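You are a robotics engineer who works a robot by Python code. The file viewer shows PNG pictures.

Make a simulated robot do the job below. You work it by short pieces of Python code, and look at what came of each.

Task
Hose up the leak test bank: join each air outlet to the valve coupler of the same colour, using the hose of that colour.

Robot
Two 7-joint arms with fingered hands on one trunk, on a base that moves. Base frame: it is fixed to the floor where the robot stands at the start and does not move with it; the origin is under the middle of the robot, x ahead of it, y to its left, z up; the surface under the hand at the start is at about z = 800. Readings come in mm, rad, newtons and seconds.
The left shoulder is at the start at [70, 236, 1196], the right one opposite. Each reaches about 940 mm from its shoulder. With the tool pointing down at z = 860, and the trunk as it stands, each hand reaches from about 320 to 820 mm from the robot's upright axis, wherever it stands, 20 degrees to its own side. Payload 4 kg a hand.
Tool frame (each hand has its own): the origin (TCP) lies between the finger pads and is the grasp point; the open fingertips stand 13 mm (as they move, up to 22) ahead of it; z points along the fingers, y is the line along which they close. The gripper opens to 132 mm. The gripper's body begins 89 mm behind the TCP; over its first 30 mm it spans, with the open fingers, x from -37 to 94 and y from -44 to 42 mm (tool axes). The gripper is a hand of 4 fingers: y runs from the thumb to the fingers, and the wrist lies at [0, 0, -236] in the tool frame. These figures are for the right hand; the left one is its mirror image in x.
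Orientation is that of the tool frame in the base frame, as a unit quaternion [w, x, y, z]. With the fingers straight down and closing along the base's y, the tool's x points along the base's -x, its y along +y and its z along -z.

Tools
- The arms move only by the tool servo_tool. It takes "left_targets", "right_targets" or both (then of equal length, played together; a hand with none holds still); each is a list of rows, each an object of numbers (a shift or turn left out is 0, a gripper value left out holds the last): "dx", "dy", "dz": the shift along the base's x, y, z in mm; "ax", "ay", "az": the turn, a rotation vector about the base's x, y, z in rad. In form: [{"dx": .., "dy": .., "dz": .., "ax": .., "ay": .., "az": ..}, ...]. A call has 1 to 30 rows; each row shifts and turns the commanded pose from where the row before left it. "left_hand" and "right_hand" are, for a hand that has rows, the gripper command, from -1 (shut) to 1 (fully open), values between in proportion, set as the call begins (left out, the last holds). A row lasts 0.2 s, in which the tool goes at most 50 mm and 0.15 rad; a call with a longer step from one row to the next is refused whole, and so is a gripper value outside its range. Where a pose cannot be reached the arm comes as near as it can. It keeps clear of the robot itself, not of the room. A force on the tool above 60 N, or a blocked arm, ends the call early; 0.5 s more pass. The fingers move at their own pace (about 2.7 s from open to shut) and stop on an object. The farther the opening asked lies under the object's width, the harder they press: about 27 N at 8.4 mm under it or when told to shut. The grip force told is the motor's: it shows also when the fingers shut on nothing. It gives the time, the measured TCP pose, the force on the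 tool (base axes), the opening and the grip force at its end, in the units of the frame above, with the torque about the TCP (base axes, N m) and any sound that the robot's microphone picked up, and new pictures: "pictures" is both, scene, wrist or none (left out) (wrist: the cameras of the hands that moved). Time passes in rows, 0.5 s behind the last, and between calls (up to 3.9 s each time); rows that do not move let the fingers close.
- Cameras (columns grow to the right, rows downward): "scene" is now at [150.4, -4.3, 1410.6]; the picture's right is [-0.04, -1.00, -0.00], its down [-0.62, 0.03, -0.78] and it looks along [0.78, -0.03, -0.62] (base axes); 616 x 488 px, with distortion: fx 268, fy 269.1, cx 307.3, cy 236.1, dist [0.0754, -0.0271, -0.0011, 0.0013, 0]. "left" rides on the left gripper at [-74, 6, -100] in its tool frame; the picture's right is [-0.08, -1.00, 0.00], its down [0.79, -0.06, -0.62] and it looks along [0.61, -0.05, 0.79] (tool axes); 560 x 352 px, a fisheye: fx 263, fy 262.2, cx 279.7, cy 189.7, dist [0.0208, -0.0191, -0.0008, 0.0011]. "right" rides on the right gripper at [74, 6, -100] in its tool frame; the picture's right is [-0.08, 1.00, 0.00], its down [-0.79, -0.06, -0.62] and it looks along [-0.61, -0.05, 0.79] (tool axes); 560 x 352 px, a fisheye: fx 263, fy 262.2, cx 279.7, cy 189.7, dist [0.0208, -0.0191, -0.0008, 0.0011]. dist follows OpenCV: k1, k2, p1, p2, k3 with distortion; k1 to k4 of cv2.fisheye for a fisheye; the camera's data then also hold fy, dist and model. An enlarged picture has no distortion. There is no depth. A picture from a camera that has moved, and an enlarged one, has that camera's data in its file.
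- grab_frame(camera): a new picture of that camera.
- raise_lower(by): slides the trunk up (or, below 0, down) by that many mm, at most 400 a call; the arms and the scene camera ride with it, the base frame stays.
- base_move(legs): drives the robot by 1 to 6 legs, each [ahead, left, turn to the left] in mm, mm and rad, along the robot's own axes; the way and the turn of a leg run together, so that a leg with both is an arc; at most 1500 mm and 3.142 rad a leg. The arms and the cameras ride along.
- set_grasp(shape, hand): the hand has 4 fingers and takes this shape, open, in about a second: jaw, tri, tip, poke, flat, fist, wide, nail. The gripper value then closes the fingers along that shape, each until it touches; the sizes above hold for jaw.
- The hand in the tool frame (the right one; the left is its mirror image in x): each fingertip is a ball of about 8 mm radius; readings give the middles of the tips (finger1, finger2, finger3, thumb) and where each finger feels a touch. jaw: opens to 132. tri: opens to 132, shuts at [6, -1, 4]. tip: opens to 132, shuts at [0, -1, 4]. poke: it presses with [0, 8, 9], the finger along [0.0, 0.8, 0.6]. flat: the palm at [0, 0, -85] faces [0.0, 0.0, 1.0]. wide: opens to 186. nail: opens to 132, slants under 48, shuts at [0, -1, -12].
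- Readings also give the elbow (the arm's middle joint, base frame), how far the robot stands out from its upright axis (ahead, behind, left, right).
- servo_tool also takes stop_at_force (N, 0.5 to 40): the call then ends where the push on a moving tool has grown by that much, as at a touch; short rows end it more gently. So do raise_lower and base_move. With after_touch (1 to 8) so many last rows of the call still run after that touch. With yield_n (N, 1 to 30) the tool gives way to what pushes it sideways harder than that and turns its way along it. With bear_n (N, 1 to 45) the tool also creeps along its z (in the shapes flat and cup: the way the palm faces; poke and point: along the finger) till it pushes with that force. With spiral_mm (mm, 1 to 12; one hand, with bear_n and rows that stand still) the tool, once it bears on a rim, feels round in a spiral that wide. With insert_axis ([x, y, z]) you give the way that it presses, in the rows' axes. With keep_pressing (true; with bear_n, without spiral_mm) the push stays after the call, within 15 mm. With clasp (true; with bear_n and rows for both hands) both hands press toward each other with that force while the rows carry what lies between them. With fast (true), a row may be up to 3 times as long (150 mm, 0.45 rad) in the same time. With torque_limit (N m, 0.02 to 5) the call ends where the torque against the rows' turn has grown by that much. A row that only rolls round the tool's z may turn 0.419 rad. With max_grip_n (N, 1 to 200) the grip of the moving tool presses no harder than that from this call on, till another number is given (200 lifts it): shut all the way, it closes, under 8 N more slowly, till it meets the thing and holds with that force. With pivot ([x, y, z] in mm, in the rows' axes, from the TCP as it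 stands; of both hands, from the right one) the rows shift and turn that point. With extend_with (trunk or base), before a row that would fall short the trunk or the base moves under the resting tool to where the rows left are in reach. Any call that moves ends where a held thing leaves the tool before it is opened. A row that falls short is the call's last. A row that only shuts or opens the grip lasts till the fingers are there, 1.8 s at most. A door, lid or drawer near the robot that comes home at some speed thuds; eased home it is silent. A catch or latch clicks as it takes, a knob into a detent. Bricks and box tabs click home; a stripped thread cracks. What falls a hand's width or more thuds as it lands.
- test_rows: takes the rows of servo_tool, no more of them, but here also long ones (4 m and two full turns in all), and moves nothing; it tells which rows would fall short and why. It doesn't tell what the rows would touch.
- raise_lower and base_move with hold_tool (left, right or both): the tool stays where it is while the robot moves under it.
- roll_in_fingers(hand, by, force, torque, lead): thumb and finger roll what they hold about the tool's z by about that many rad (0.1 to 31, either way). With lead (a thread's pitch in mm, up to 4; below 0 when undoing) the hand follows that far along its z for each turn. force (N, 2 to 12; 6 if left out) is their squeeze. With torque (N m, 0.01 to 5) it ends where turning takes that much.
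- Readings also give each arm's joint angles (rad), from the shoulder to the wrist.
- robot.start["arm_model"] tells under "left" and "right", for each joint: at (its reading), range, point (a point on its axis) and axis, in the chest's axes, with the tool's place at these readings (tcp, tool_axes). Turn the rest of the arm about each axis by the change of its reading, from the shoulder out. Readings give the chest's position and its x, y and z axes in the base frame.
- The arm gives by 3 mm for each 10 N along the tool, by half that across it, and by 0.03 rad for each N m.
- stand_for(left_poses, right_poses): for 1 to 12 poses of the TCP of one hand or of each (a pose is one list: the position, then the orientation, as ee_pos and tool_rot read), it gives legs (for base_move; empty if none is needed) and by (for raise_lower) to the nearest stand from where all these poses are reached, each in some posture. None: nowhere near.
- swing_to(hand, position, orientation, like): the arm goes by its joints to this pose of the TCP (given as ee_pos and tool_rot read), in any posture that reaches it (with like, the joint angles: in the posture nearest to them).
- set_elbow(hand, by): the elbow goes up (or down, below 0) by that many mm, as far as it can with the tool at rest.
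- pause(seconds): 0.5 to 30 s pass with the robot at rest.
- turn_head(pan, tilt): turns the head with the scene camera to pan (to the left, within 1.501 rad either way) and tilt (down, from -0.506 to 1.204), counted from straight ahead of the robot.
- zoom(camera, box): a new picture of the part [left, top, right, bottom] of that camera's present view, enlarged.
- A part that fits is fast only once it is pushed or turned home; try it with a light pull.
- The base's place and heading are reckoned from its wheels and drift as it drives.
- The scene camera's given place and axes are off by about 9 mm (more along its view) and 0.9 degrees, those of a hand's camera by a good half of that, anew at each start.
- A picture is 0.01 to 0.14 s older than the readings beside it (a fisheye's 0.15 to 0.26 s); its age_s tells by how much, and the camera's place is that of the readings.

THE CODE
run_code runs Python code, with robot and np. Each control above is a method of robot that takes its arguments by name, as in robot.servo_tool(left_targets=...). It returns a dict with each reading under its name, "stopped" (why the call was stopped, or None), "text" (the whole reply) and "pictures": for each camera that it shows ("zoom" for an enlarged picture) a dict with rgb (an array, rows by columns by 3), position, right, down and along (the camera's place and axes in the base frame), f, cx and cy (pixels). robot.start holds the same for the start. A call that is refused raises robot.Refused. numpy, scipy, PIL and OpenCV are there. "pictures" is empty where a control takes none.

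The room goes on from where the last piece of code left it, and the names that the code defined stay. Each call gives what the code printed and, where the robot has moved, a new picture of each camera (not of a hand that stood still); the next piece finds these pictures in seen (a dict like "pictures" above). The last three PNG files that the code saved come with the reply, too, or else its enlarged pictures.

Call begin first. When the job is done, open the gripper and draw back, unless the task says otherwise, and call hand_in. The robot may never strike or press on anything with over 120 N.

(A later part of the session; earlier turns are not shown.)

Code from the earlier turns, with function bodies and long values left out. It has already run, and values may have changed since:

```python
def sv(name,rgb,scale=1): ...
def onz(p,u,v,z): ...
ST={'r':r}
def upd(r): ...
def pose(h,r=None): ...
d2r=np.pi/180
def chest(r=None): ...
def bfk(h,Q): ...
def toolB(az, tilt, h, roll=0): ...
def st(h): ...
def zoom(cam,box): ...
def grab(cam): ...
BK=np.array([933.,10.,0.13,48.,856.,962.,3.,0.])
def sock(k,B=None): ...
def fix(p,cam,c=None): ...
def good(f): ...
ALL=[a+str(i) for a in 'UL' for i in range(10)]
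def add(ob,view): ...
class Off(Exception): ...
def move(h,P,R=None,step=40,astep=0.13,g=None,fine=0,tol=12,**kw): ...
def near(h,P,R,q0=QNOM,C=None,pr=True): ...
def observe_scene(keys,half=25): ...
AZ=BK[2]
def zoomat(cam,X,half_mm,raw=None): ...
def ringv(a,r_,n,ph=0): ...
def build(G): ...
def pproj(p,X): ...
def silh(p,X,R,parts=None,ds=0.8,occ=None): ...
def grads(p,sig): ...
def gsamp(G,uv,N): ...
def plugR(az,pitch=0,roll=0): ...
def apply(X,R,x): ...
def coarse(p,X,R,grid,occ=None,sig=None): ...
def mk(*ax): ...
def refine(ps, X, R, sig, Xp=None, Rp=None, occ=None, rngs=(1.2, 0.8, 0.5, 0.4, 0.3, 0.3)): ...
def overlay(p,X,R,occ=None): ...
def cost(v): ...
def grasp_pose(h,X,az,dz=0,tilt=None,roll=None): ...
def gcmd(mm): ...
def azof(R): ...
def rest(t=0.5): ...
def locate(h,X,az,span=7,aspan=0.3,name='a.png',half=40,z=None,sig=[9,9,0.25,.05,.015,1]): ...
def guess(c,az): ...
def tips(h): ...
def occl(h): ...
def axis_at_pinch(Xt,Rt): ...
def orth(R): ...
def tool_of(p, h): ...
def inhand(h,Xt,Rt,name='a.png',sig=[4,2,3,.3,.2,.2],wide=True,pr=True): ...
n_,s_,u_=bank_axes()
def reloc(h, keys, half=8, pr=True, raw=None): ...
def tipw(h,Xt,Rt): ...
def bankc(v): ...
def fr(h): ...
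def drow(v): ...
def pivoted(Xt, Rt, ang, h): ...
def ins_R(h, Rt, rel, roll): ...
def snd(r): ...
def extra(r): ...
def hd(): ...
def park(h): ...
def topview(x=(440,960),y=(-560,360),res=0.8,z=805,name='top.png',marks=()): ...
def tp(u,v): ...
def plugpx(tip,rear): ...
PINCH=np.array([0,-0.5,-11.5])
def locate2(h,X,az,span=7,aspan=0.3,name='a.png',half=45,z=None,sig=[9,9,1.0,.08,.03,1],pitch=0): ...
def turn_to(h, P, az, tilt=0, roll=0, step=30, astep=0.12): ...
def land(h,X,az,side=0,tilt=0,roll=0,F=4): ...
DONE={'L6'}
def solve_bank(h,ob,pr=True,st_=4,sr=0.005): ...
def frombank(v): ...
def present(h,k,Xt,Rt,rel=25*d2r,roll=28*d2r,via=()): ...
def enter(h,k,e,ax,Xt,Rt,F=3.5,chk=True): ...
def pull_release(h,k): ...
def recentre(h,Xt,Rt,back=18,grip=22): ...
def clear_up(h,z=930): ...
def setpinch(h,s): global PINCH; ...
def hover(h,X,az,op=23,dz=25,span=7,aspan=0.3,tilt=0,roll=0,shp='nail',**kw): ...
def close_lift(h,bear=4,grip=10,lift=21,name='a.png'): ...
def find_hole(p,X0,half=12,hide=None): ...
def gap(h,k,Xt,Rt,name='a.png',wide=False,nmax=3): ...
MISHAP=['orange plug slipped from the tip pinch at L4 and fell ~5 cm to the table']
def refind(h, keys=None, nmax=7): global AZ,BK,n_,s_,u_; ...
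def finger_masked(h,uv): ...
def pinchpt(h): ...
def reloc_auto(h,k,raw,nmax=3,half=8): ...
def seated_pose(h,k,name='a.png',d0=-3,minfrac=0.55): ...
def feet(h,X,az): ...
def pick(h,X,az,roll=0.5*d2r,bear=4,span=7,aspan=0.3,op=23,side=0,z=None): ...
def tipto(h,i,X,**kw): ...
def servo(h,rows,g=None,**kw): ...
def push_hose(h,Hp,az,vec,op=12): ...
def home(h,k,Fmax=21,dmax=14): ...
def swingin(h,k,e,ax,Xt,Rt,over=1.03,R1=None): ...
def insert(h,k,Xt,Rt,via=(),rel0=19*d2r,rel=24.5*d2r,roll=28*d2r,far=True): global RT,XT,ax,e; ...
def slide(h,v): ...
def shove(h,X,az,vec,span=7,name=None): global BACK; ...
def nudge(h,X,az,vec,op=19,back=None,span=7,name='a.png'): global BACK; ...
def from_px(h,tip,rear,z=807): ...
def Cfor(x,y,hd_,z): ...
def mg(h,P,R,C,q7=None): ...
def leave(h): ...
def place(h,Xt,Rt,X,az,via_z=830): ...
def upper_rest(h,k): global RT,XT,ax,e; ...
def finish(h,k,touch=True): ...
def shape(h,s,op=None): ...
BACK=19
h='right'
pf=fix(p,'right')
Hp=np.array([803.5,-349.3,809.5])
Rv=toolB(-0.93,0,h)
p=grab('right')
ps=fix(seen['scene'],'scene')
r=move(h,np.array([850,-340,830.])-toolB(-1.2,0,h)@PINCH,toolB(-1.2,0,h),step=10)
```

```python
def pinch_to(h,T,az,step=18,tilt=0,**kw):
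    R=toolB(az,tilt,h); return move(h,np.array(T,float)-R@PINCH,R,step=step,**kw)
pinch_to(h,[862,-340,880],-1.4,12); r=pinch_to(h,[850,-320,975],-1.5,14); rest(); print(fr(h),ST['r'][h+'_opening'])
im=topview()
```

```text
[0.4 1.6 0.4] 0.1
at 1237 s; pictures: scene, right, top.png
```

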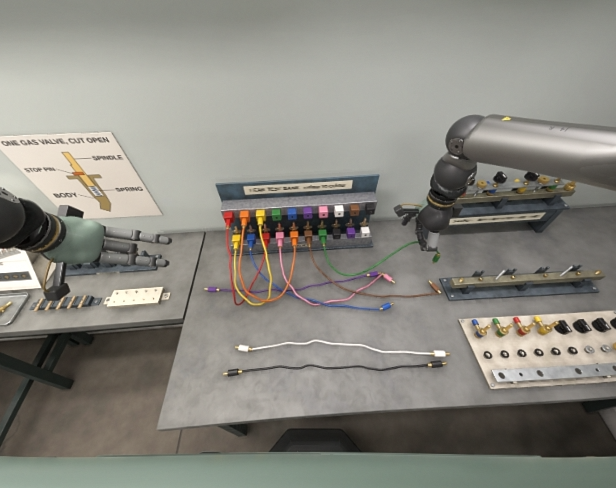

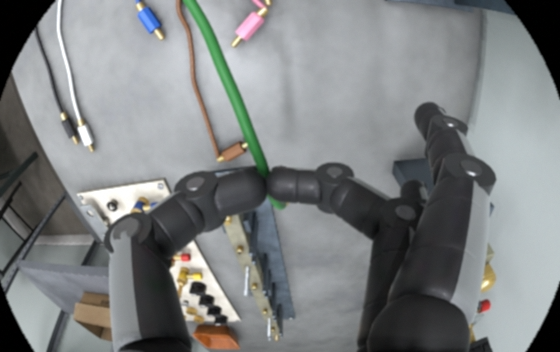

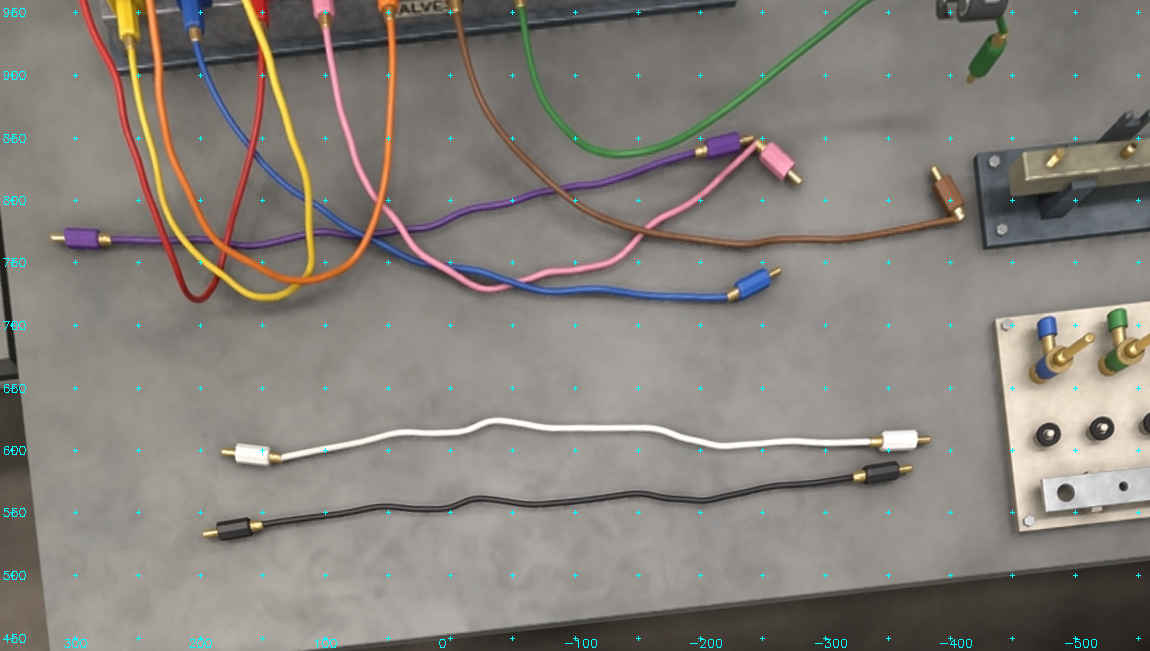

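```python
for T in ([660,-170,960],[657,-40,815]):
    R=toolB(-1.57,0,h); print(mg(h,np.array(T)-R@PINCH,R,chest()))
pinch_to(h,[760,-260,975],-1.57,20); pinch_to(h,[660,-190,965],-1.57,20); rest(1.0)
im=topview()
```

```text
-1
0.1433882611752948
at 1243 s; pictures: scene, right, top.png
```

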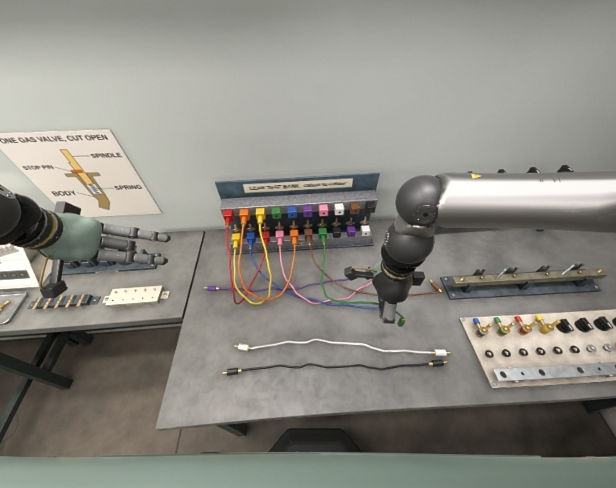

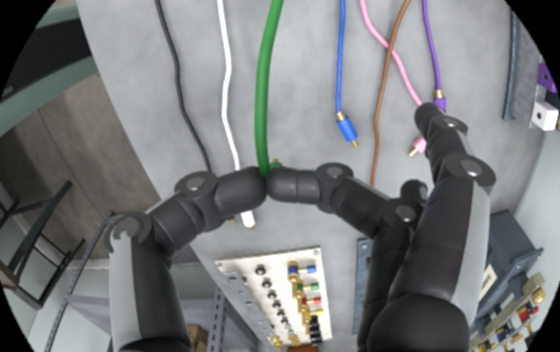

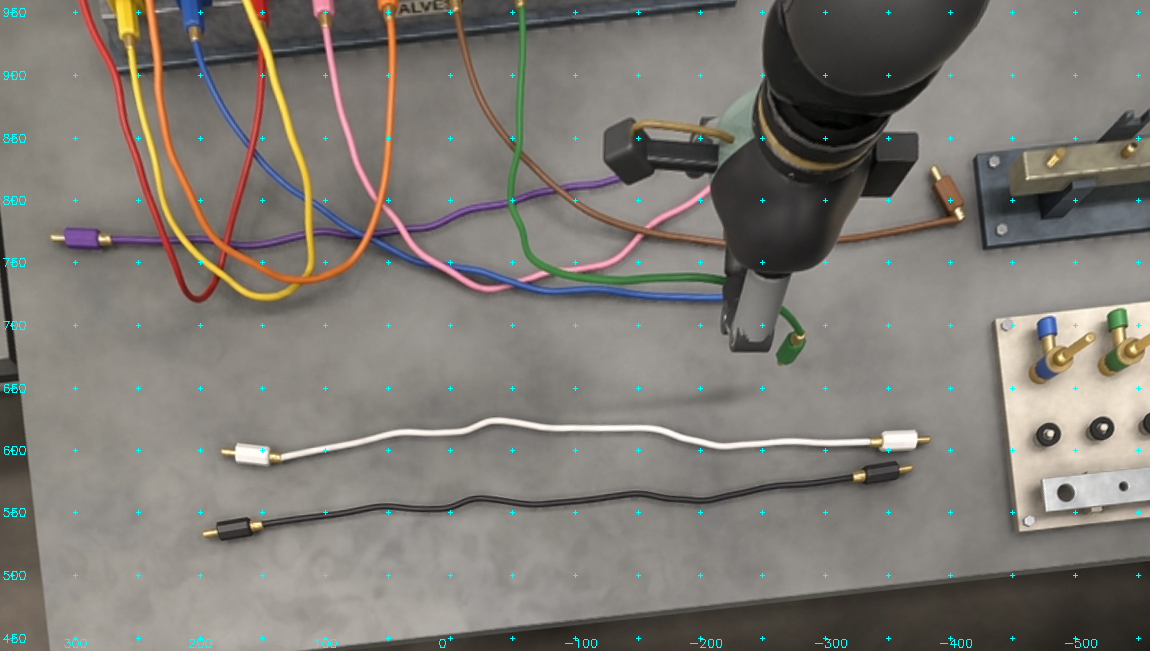

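```python
for T in [(660,-175,940),(660,-140,915),(659,-105,885),(658,-75,850),(657,-55,822)]:
    pinch_to(h,T,-1.57,14)
rest(); print(fr(h))
im=topview()
```

```text
[-1.7 -2.2  8.3]
at 1251 s; pictures: scene, right, top.png
```

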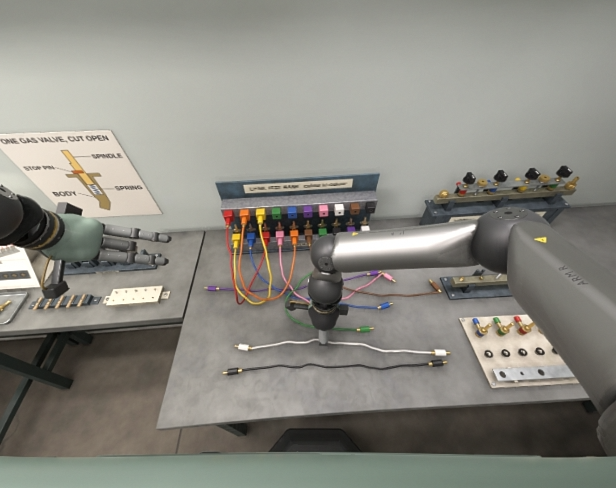

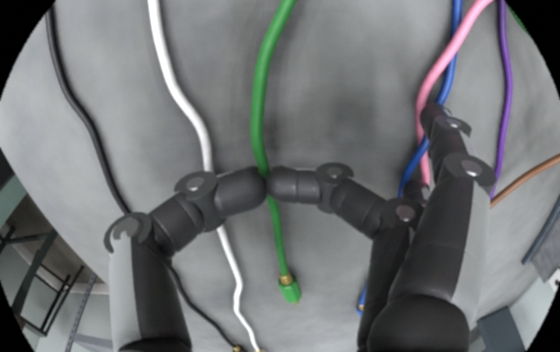

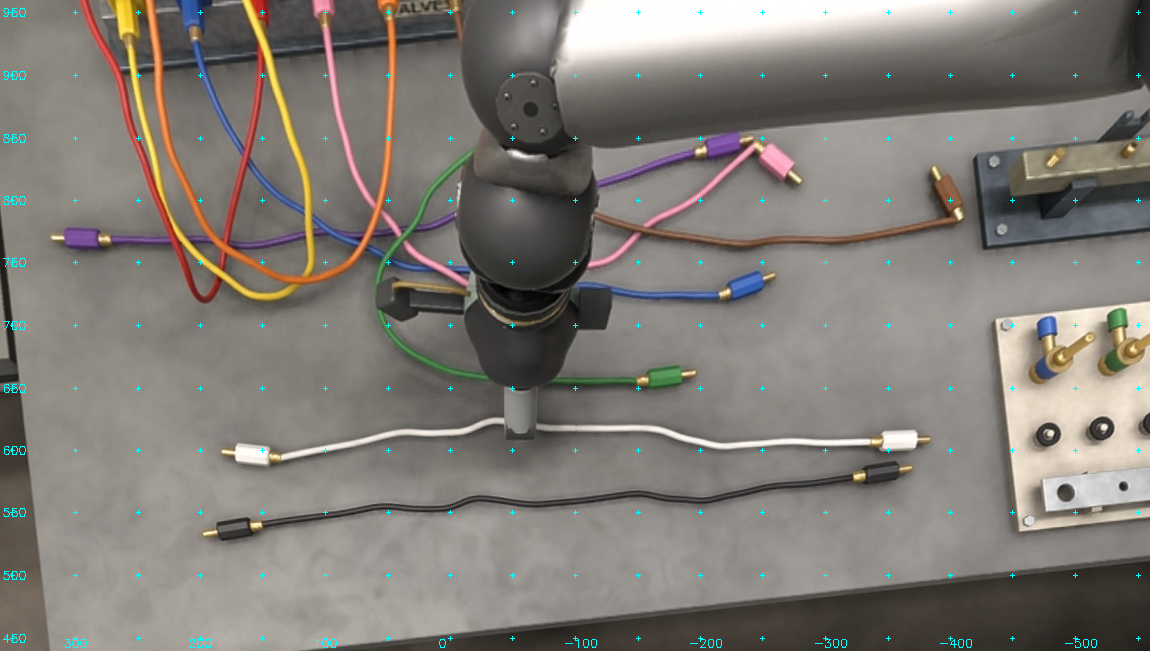

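```python
print(ST['r'].get(h+'_touch'),tips(h).round(1))
servo(h,[dict(dz=4),{}]); print(fr(h))
servo(h,[{}]*3,g=gcmd(20)); servo(h,[dict(dz=15)]*3+[{}])
X,az=plugpx((695,372),(640,381)); print(X,az,feet(h,X,az))
pinch_to(h,[660,-160,880],-1.45,20)
X,az,inf=hover(h,X,az,span=9); print(feet(h,X,az))
```

```text
None [[736.5 -31.8 810.9]
 [661.4 -55.6 821.7]
 [736.1 -79.1 811.1]
 [646.  -55.4 823.3]]
[-0.1 -1.   2.4]
[ 660.56  -184.757  807.4  ] -1.4085974933315157 [array([ 762., -172.]), array([ 754., -127.])]
plug [ 648.2 -188.4  808. ] az -1.717 pitch 0.009 {'rms': 0.095, 'frac': 0.26, 'n': 67} moved [-12.3  -3.6   0.6]
[array([ 749., -207.]), array([ 755., -162.])]
at 1258 s; pictures: scene, right, a.png
```

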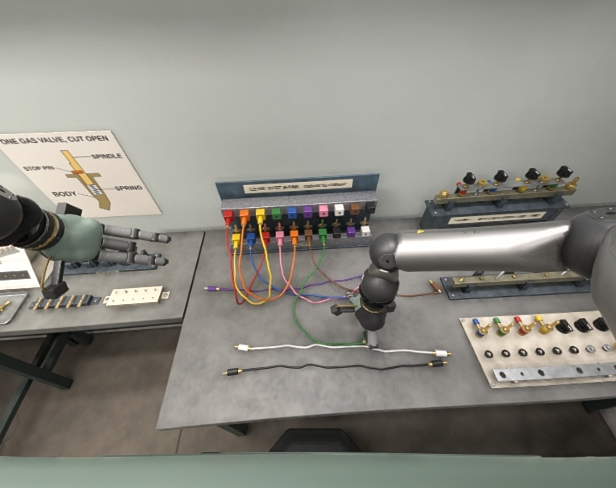

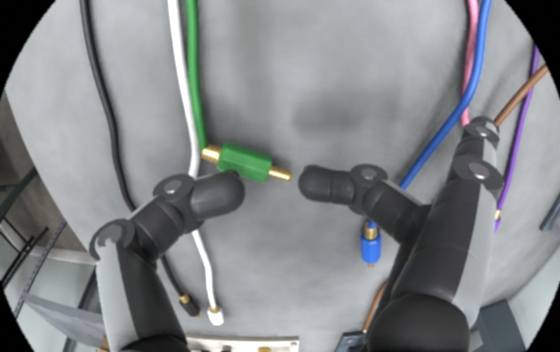

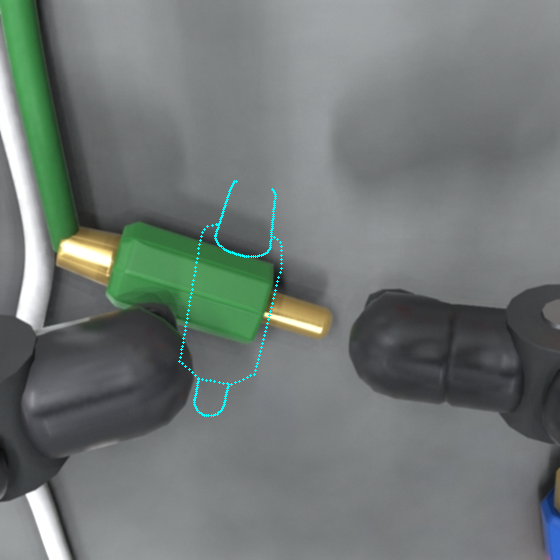

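```python
MISHAP.append('idle finger pressed blue/pink hoses ~8 N')
X,az=from_px(h,(291,176),(201,153)); print(X,az,feet(h,X,az))
P,R=grasp_pose(h,X,az,0,0,0); print(mg(h,P,R,chest()))
servo(h,[dict(dz=15)]*2)
turn_to(h,P+[0,0,55],az,step=20)
X,az,inf=hover(h,X,az,span=9); print(feet(h,X,az))
```

```text
[ 653.982 -175.117  807.   ] -0.24220336609547843 [array([682., -77.]), array([638., -66.])]
0.45212022996327494
plug [ 656.1 -175.8  807.2] az -0.289 pitch 0.023 {'rms': 0.051, 'frac': 0.95, 'n': 214} moved [ 2.1 -0.6 -0.2]
[array([689., -79.]), array([645., -66.])]
at 1263 s; pictures: scene, right, a.png
```

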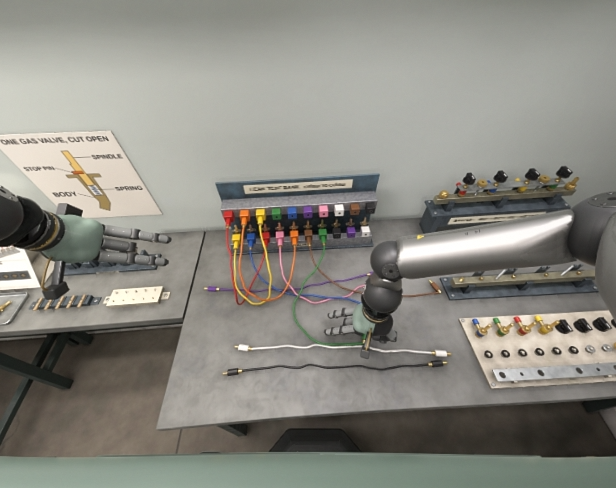

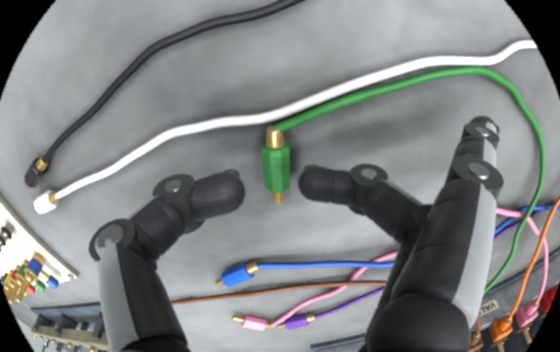

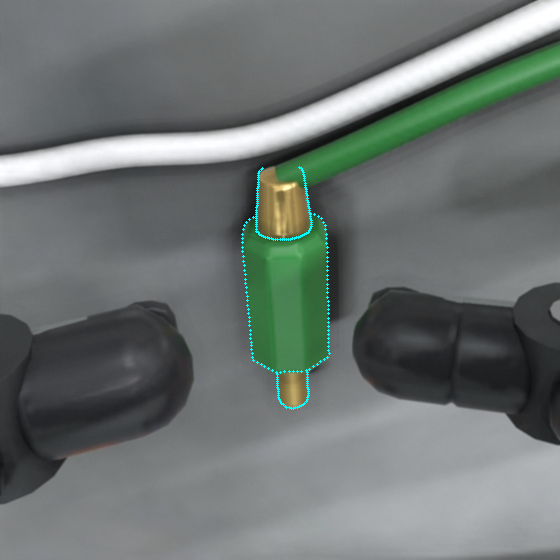

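```python
Rt0=toolB(0,0,h).T; Xt0=PINCH+Rt0@np.array([BACK,0,-3.5])
def upose(k,rel=0,roll=28*d2r,d=0):
    Ri,df=ins_R(h,Rt0,rel,roll); return sock(k)-n_*d-Ri@Xt0,Ri
C=chest(); print(C[0].round(0),hd(),ST['r'].get('base_pos'),[k for k in ST['r'] if 'base' in k])
bx,by=229,-48
for hd_ in (0.055,0.2,0.35,0.5):
    for z in (1349,1420):
        Cc=Cfor(bx,by,hd_,z)
        print(hd_,z,[round(mg(h,*upose(k,d=d),Cc),2) for k in ('U3','U4') for d in (0,80)], round(mg(h,*grasp_pose(h,X,az,0,0,0),Cc),2))
```

```text
[ 233.  -50. 1350.] 0.054 None []
0.055 1349 [np.float64(0.22), np.float64(0.51), np.float64(0.35), np.float64(0.62)] 0.47
0.055 1420 [-1, np.float64(0.45), np.float64(0.19), np.float64(0.58)] 0.54
0.2 1349 [np.float64(0.53), np.float64(0.65), np.float64(0.6), np.float64(0.65)] 0.47
0.2 1420 [np.float64(0.45), np.float64(0.7), np.float64(0.57), np.float64(0.68)] 0.57
0.35 1349 [np.float64(0.64), np.float64(0.65), np.float64(0.64), np.float64(0.66)] 0.5
0.35 1420 [np.float64(0.67), np.float64(0.7), np.float64(0.64), np.float64(0.72)] 0.62
0.5 1349 [np.float64(0.66), np.float64(0.67), np.float64(0.65), np.float64(0.66)] 0.42
0.5 1420 [np.float64(0.71), np.float64(0.74), np.float64(0.71), np.float64(0.74)] 0.63
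at 1263 s; pictures: none, as the robot has not moved
```

```python
Xg,azg=X.copy(),az
move(h,pose(h)[0]+[0,0,70]); move(h,[720,-200,990],toolB(0.0,20*d2r,h),step=35)
r=upd(robot.base_move(legs=[[0,0,0.17]])); print(r['stopped'],hd(),chest()[0])
move(h,[800,-90,990],toolB(AZ,25*d2r,h),step=30); rest()
B0=BK.copy(); refind(h,[q for q in ALL if q not in DONE]); print(BK.round(3))
sv('a.png',grab(h)['rgb'])
```

```text
None 0.217 [ 230.7  -49.  1348.5]
bank moved [-1.707 -1.878  0.001 -0.2  ] ['L9', 'U8', 'U7', 'U5', 'U6', 'L7', 'L8'] rms 0.05
[934.47   19.129   0.113  48.17  862.171 970.605  -0.006   0.034]
at 1269 s; pictures: scene, right, left, a.png
```

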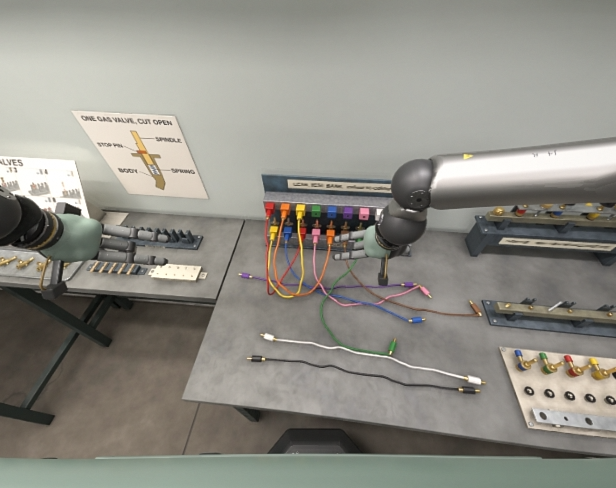

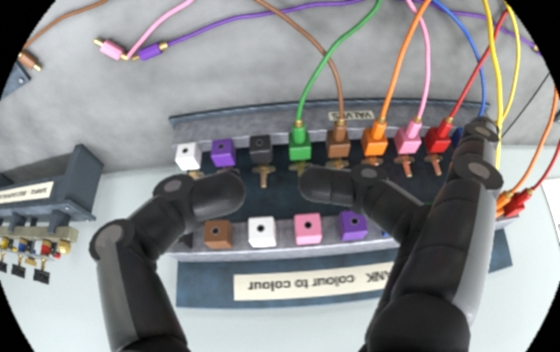

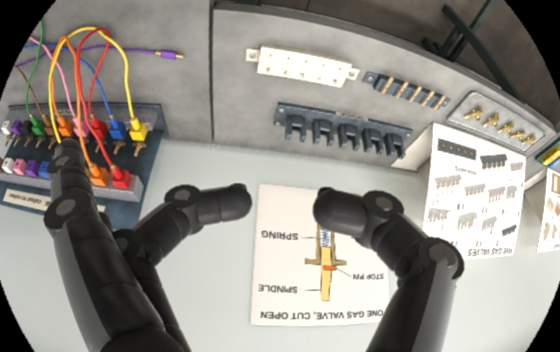

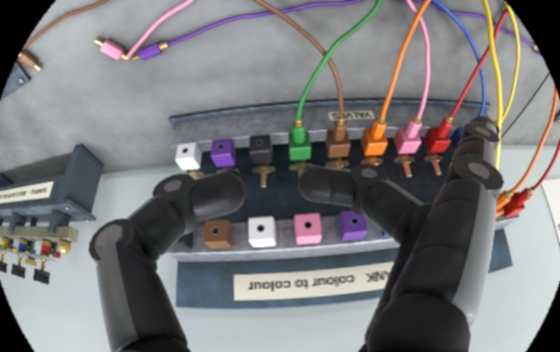

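```python
move(h,[700,-150,960],toolB(-0.1,5*d2r,h),step=35)
Xt,Rt,az=pick(h,Xg+[-1.7,-1.9,0],azg,span=8)
```

```text
plug [ 654.7 -175.   806.4] az -0.289 pitch 0.029 {'rms': 0.054, 'frac': 0.95, 'n': 214} moved [ 0.3  2.6 -1. ]
landed: tips z [807.9 808.3 809.5 809.3] [None, [0.5, 16.3, -3.1], None, None]
closed 11.2 4.9 tips z [805.8 808.3 806.4 809.4]
lifted 9.4 9.5
in hand tip [-33.9  -1.1 -10.2] axis [-1.     0.006 -0.031] pinch [-20.5   1.3   2.3] {'rms': 0.052, 'frac': 0.93, 'n': 166} | world az -0.279 pitch 0.029
at 1283 s; pictures: scene, right, b.png
```

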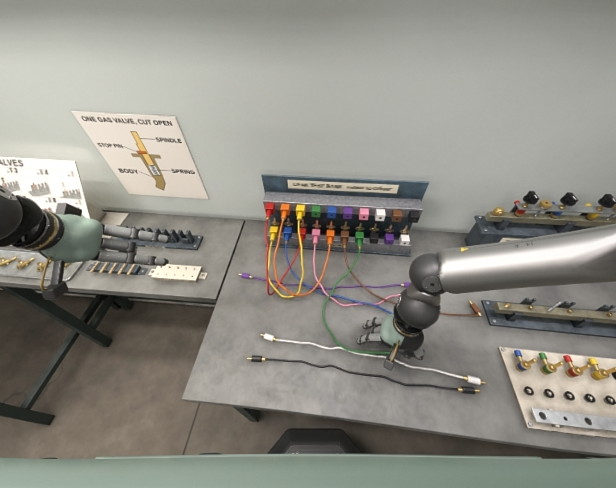

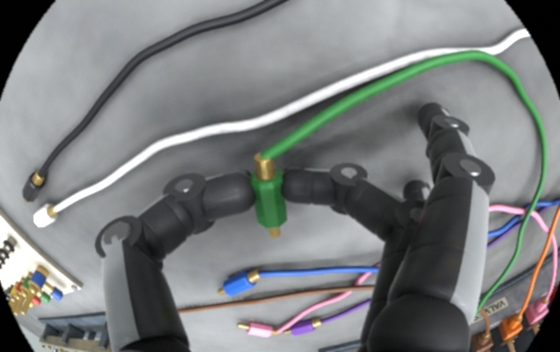

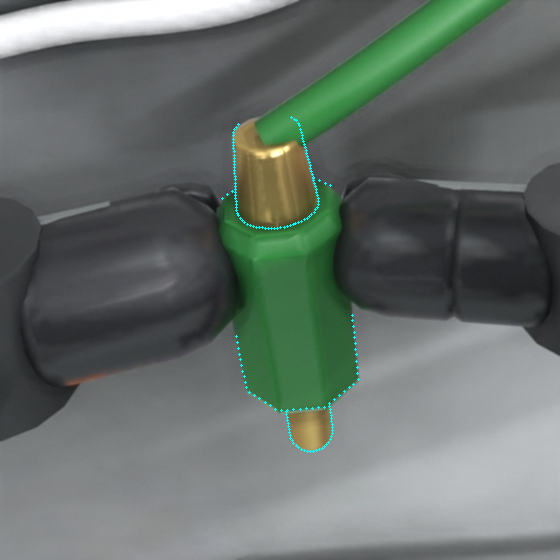

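```python
turn_to(h,[640,-165,900],-0.2,step=22); turn_to(h,[660,-110,1000],0.0,step=22); turn_to(h,[700,0,1025],0.1,step=22); turn_to(h,[750,70,1020],0.11,step=22); rest()
print(fr(h),ST['r'][h+'_opening']); sv('a.png',zoom('scene',[200,150,460,370])['rgb'])
```

```text
[0.1 0.7 1.2] 9.4
at 1290 s; pictures: scene, right, a.png
```

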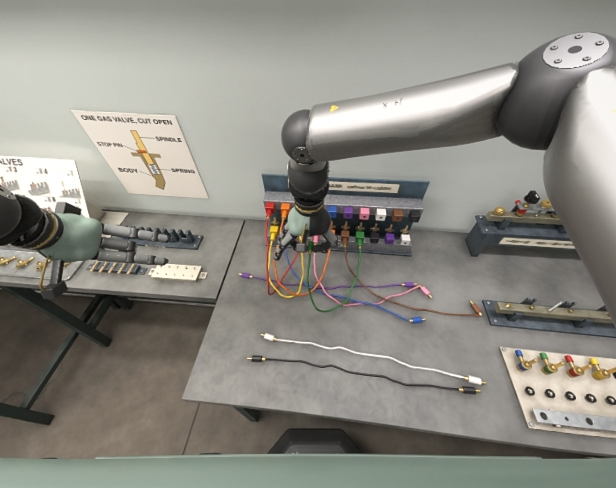

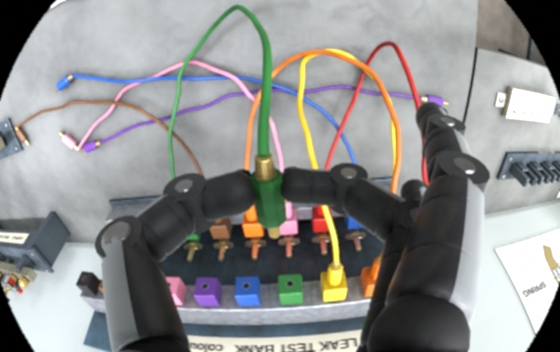

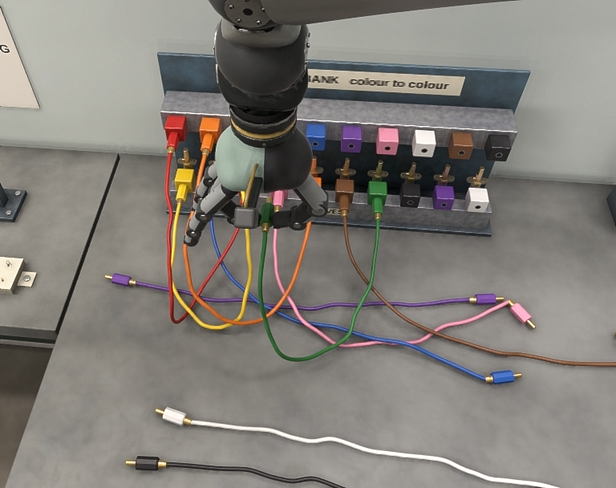

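```python
k='U3'
e,ax,XT,RT,inf=present(h,k,Xt,Rt,rel=0,roll=28*d2r); st(h)
```

```text
in hand tip [-34.   -1.3 -10.1] axis [-0.999  0.005 -0.035] pinch [-20.6   1.4   2.6] {'rms': 0.086, 'frac': 0.89, 'n': 183} | world az 0.100 pitch 0.028
F [-0.3  0.2 -0.7]
tip-hole [-9.3 -0.3  0.8] axis [ 1.   -0.    0.02] pinch [-19.5   1.3   1.1] fit 0.88 holes U3 U4 [ 0.1 -0.7 -0.5]
right [884.9, 93.2, 961.6] F [-0.3, 0.2, -0.7] T [-0.02, 0.04, -0.02] open 9.4 grip 9.5 q [1.569, 0.255, -1.981, 1.073, -0.759, 0.44, 1.1] el [696.6, -252.3, 1334.5]
at 1296 s; pictures: scene, right, a.png
```

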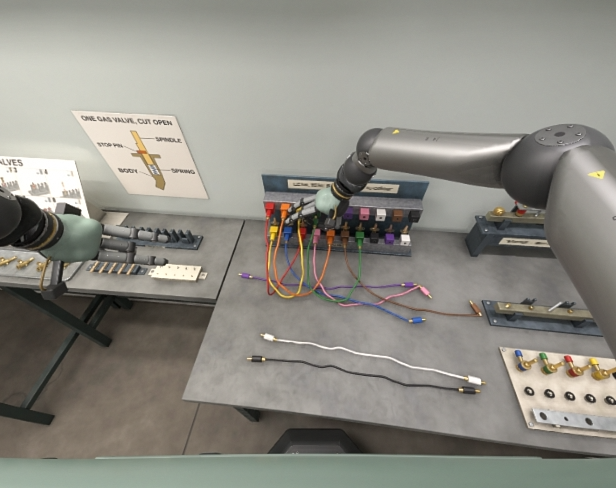

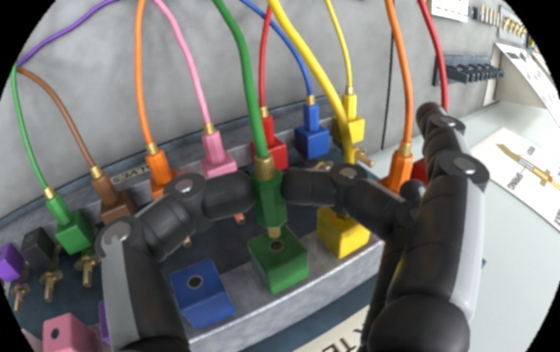

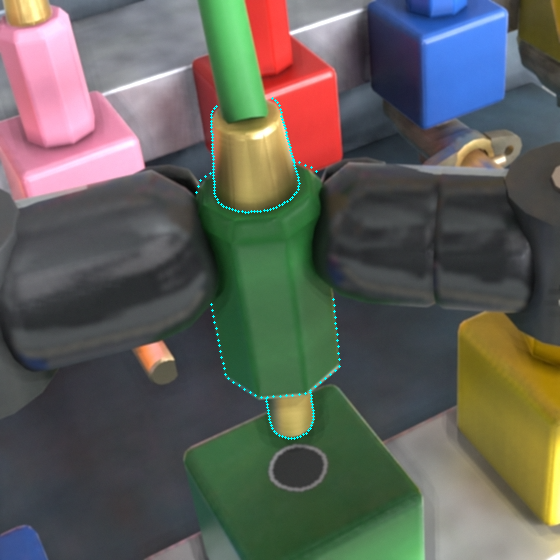

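```python
ok=upper_rest(h,k); print(ok,DONE)
```

```text
advanced [13.4 -1.5  0.9] F [-2.1 -0.1  0.4] stopped
tip-hole [ 6.1 -0.5 -0.2] axis [ 1.   -0.01  0.02] pinch [-19.4   1.3   1.3] fit 0.93 holes  [0. 0. 0.]
shoulder-face [-4.2 -0.6 -0.3] axis [ 1.   -0.02  0.02] fit 0.78 pinch [-19.6  -0.    2.1]
['heard: snap']
push 1.0:4 1.2:6 2.4:7 3.8:9 4.4:12 4.7:13 6.4:10* 7.2:11 7.4:13 7.6:15 open 8.4 SNAP
pull -0.4:-5.9 0.4:-4.6 0.4:-2.3 0.1:-0.3 -0.6:2.7
True {'L2', 'U3', 'L0', 'L6', 'U1', 'U2', 'U0', 'L5', 'L3', 'L1', 'L4'}
at 1324 s; pictures: scene, right, a.png
```

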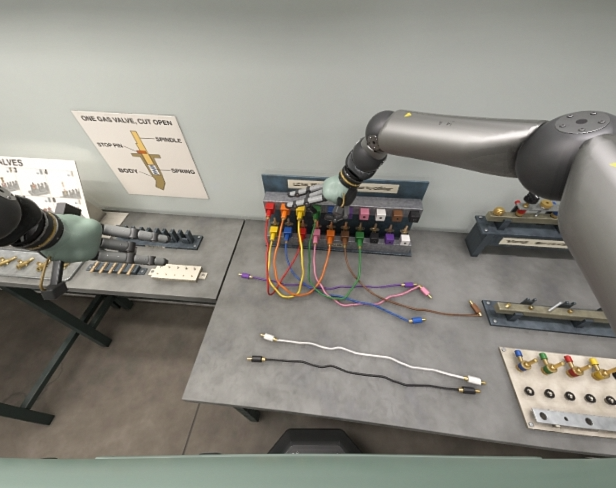

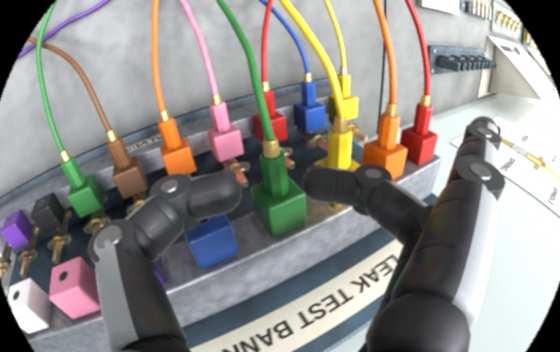

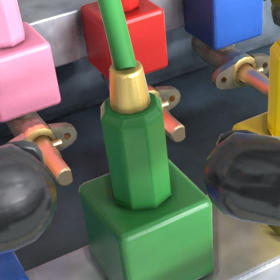

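```python
leave(h); move(h,[720,-150,1060],toolB(0,15*d2r,h),step=35); park(h); rest()
im=topview()
sv('a.png',zoom('scene',[220,170,480,376])['rgb'],1.5)
```

```text
at 1333 s; pictures: scene, right, top.png, a.png
```

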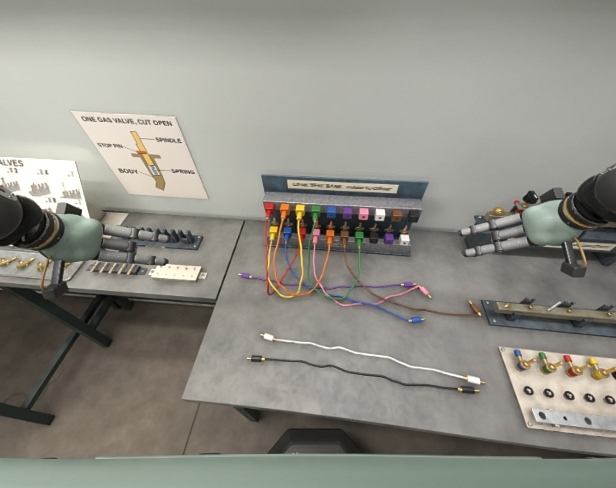

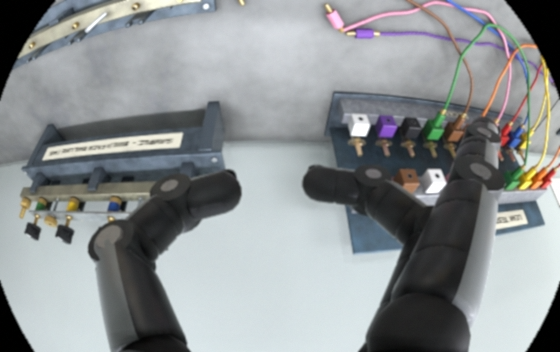

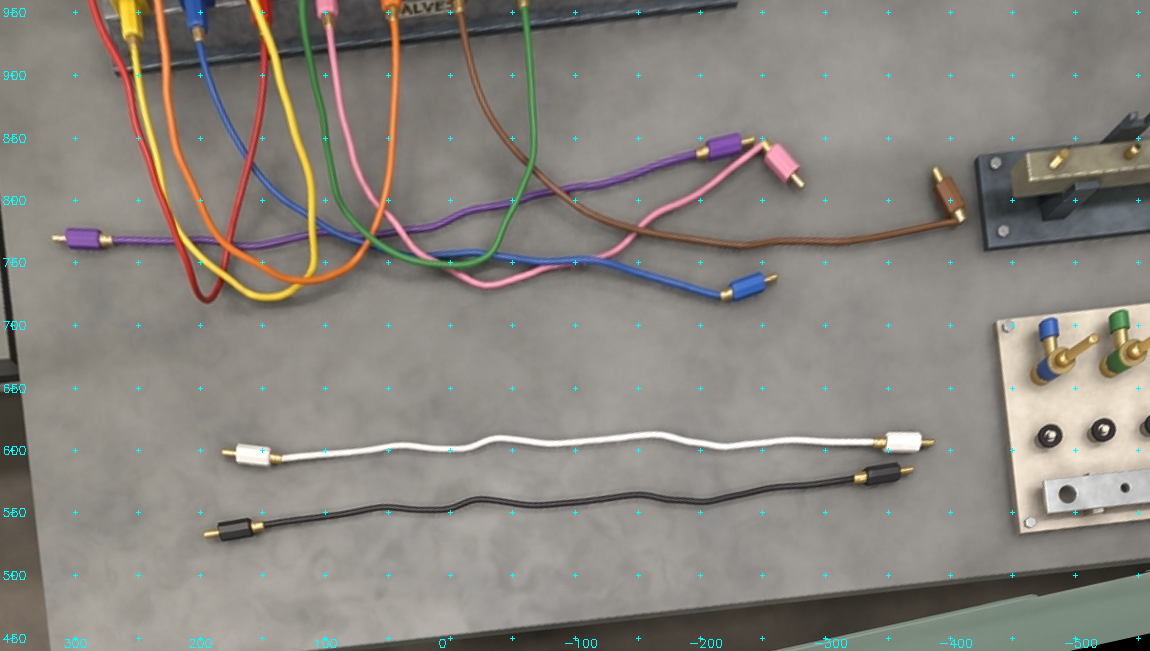

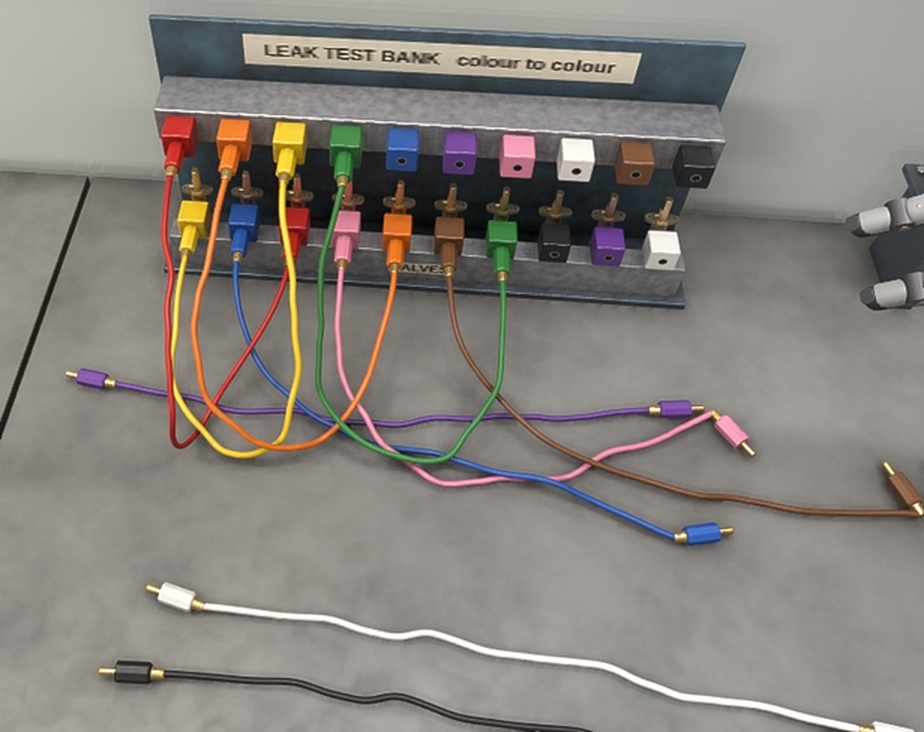

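```python
X,az=plugpx((777,277),(721,296)); print(X,az)
move(h,[740,-280,1000],toolB(-0.5,0,h),step=40)
X,az=nudge(h,X,az,(-78,22),span=8); print(X,az,feet(h,X,az))
```

```text
[ 734.302 -249.522  807.4  ] -1.2436982297891048
plug [ 735.8 -246.8  807.6] az -1.225 pitch 0.035 {'rms': 0.054, 'frac': 0.97, 'n': 230} moved [1.5 2.7 0.2]
landed: tips z [827.8 809.5 826.  812.2] None
plug [ 661.3 -229.3  806.3] az -1.259 pitch 0.032 {'rms': 0.053, 'frac': 0.97, 'n': 221} moved [ 3.4 -4.5 -1.1]
[ 661.278 -229.341  806.304] -1.2592645323686247 [array([ 760., -202.]), array([ 745., -158.])]
at 1356 s; pictures: scene, right, a.png
```

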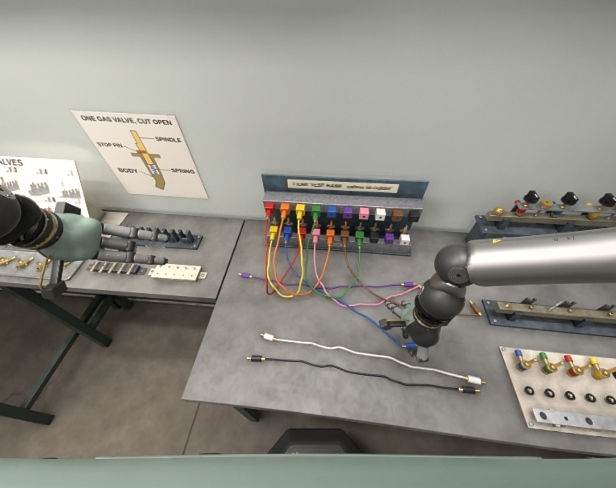

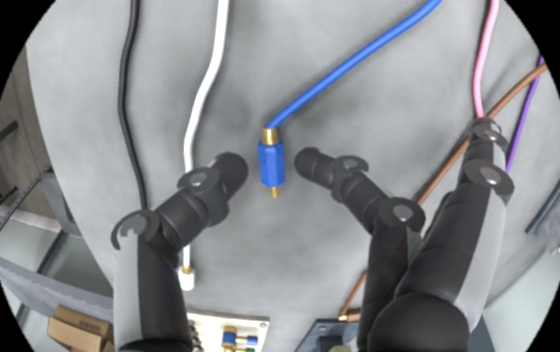

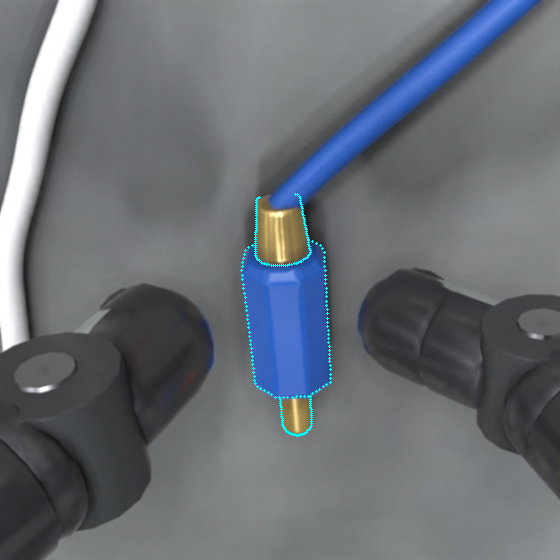

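```python
Xt,Rt,az=pick(h,X,az,span=5,roll=1*d2r)
```

```text
plug [ 660.5 -229.5  807.6] az -1.260 pitch 0.033 {'rms': 0.058, 'frac': 0.95, 'n': 222} moved [-0.7 -0.1  0.2]
landed: tips z [808.7 808.2 808.9 809.2] [None, None, None, [-0.4, -20.5, -2.7]]
closed 10.5 4.8 tips z [805.8 807.9 804.5 808.8]
lifted 9.5 9.5
in hand tip [-33.6  -1.2 -10.7] axis [-0.999  0.003 -0.036] pinch [-20.2   1.2   2.1] {'rms': 0.068, 'frac': 0.91, 'n': 174} | world az -1.263 pitch 0.037
at 1372 s; pictures: scene, right, b.png
```

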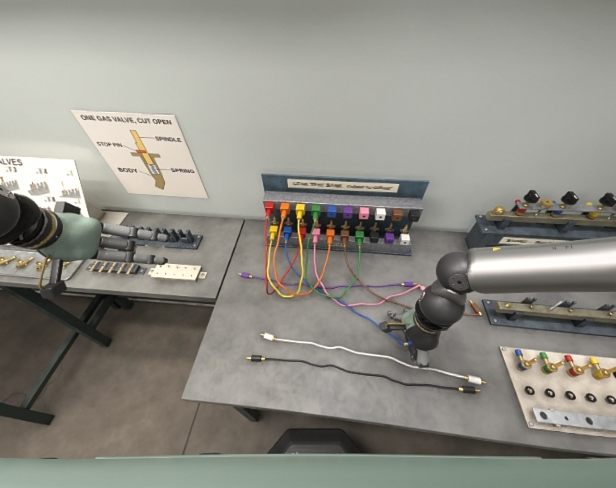

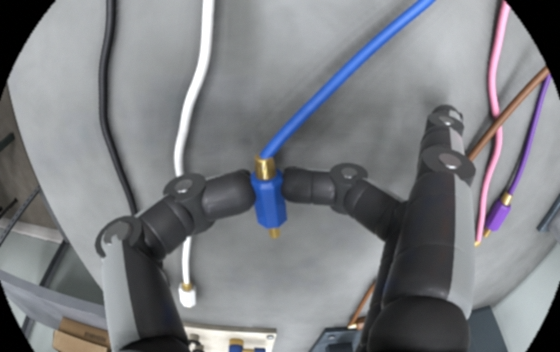

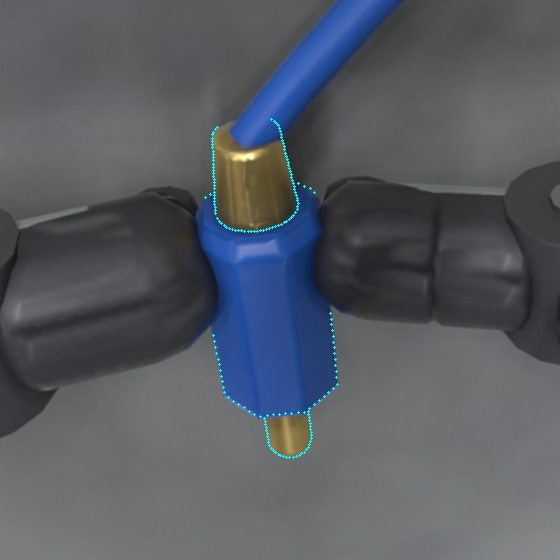

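```python
W=[([635,-160,860],-1.0),([605,-80,880],-0.6),([610,-25,950],-0.2),([680,15,1020],0.1),([750,30,1020],0.11)]
print([round(mg(h,np.array(P,float),toolB(a,0,h),chest()),2) for P,a in W])
for P,a in W[:3]: turn_to(h,P,a,step=20); print(fr(h))
sv('a.png',zoom('scene',[220,170,480,376])['rgb'],1.5)
```

```text
[np.float64(0.42), np.float64(0.39), np.float64(0.4), np.float64(0.44), np.float64(0.39)]
[-0.  -0.1 -0.6]
[ 0.  -1.5  0. ]
[-0.8 -0.5 -0.1]
at 1376 s; pictures: scene, right, a.png
```

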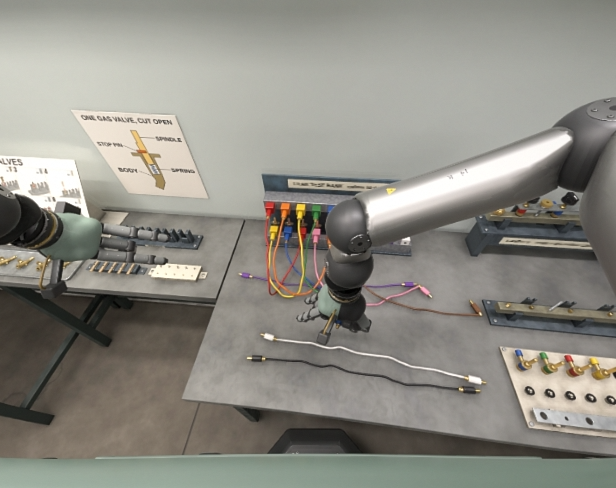

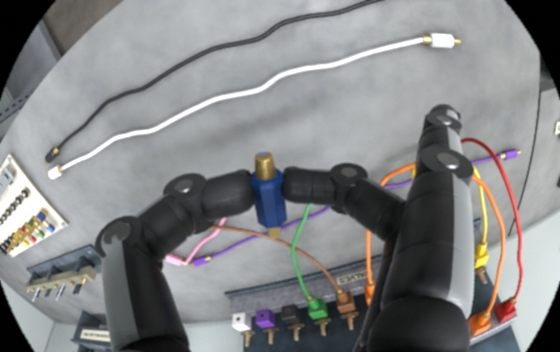

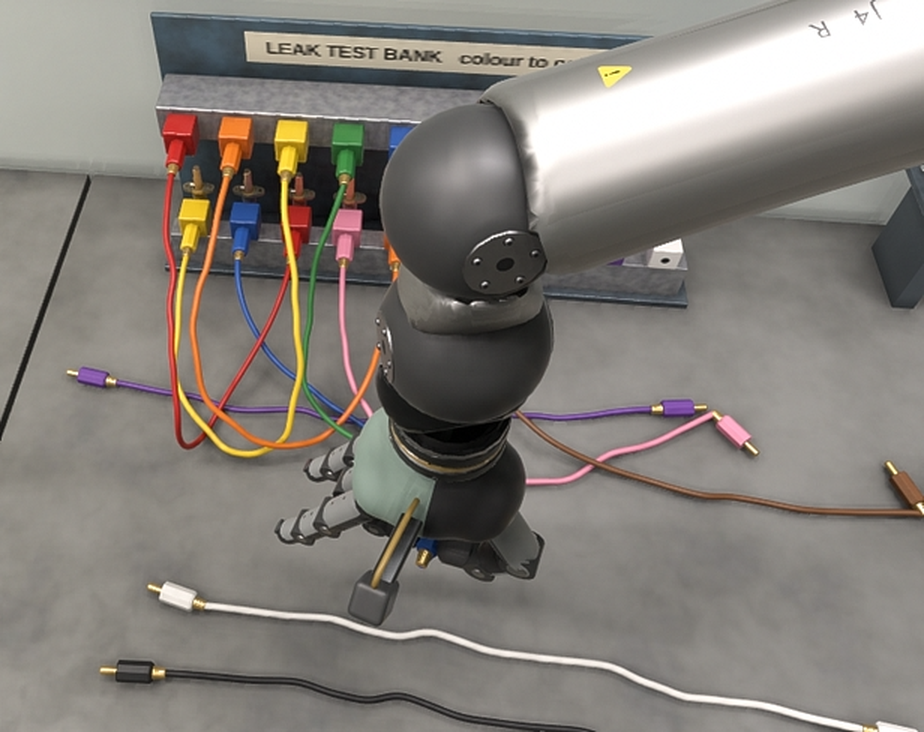

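```python
for P,a in W[3:]: turn_to(h,P,a,step=20); print(fr(h))
rest(); sv('a.png',zoom('scene',[220,170,480,376])['rgb'],1.5)
```

```text
[0.5 0.  0.4]
[ 0.4  0.6 -0.6]
at 1380 s; pictures: scene, right, a.png
```

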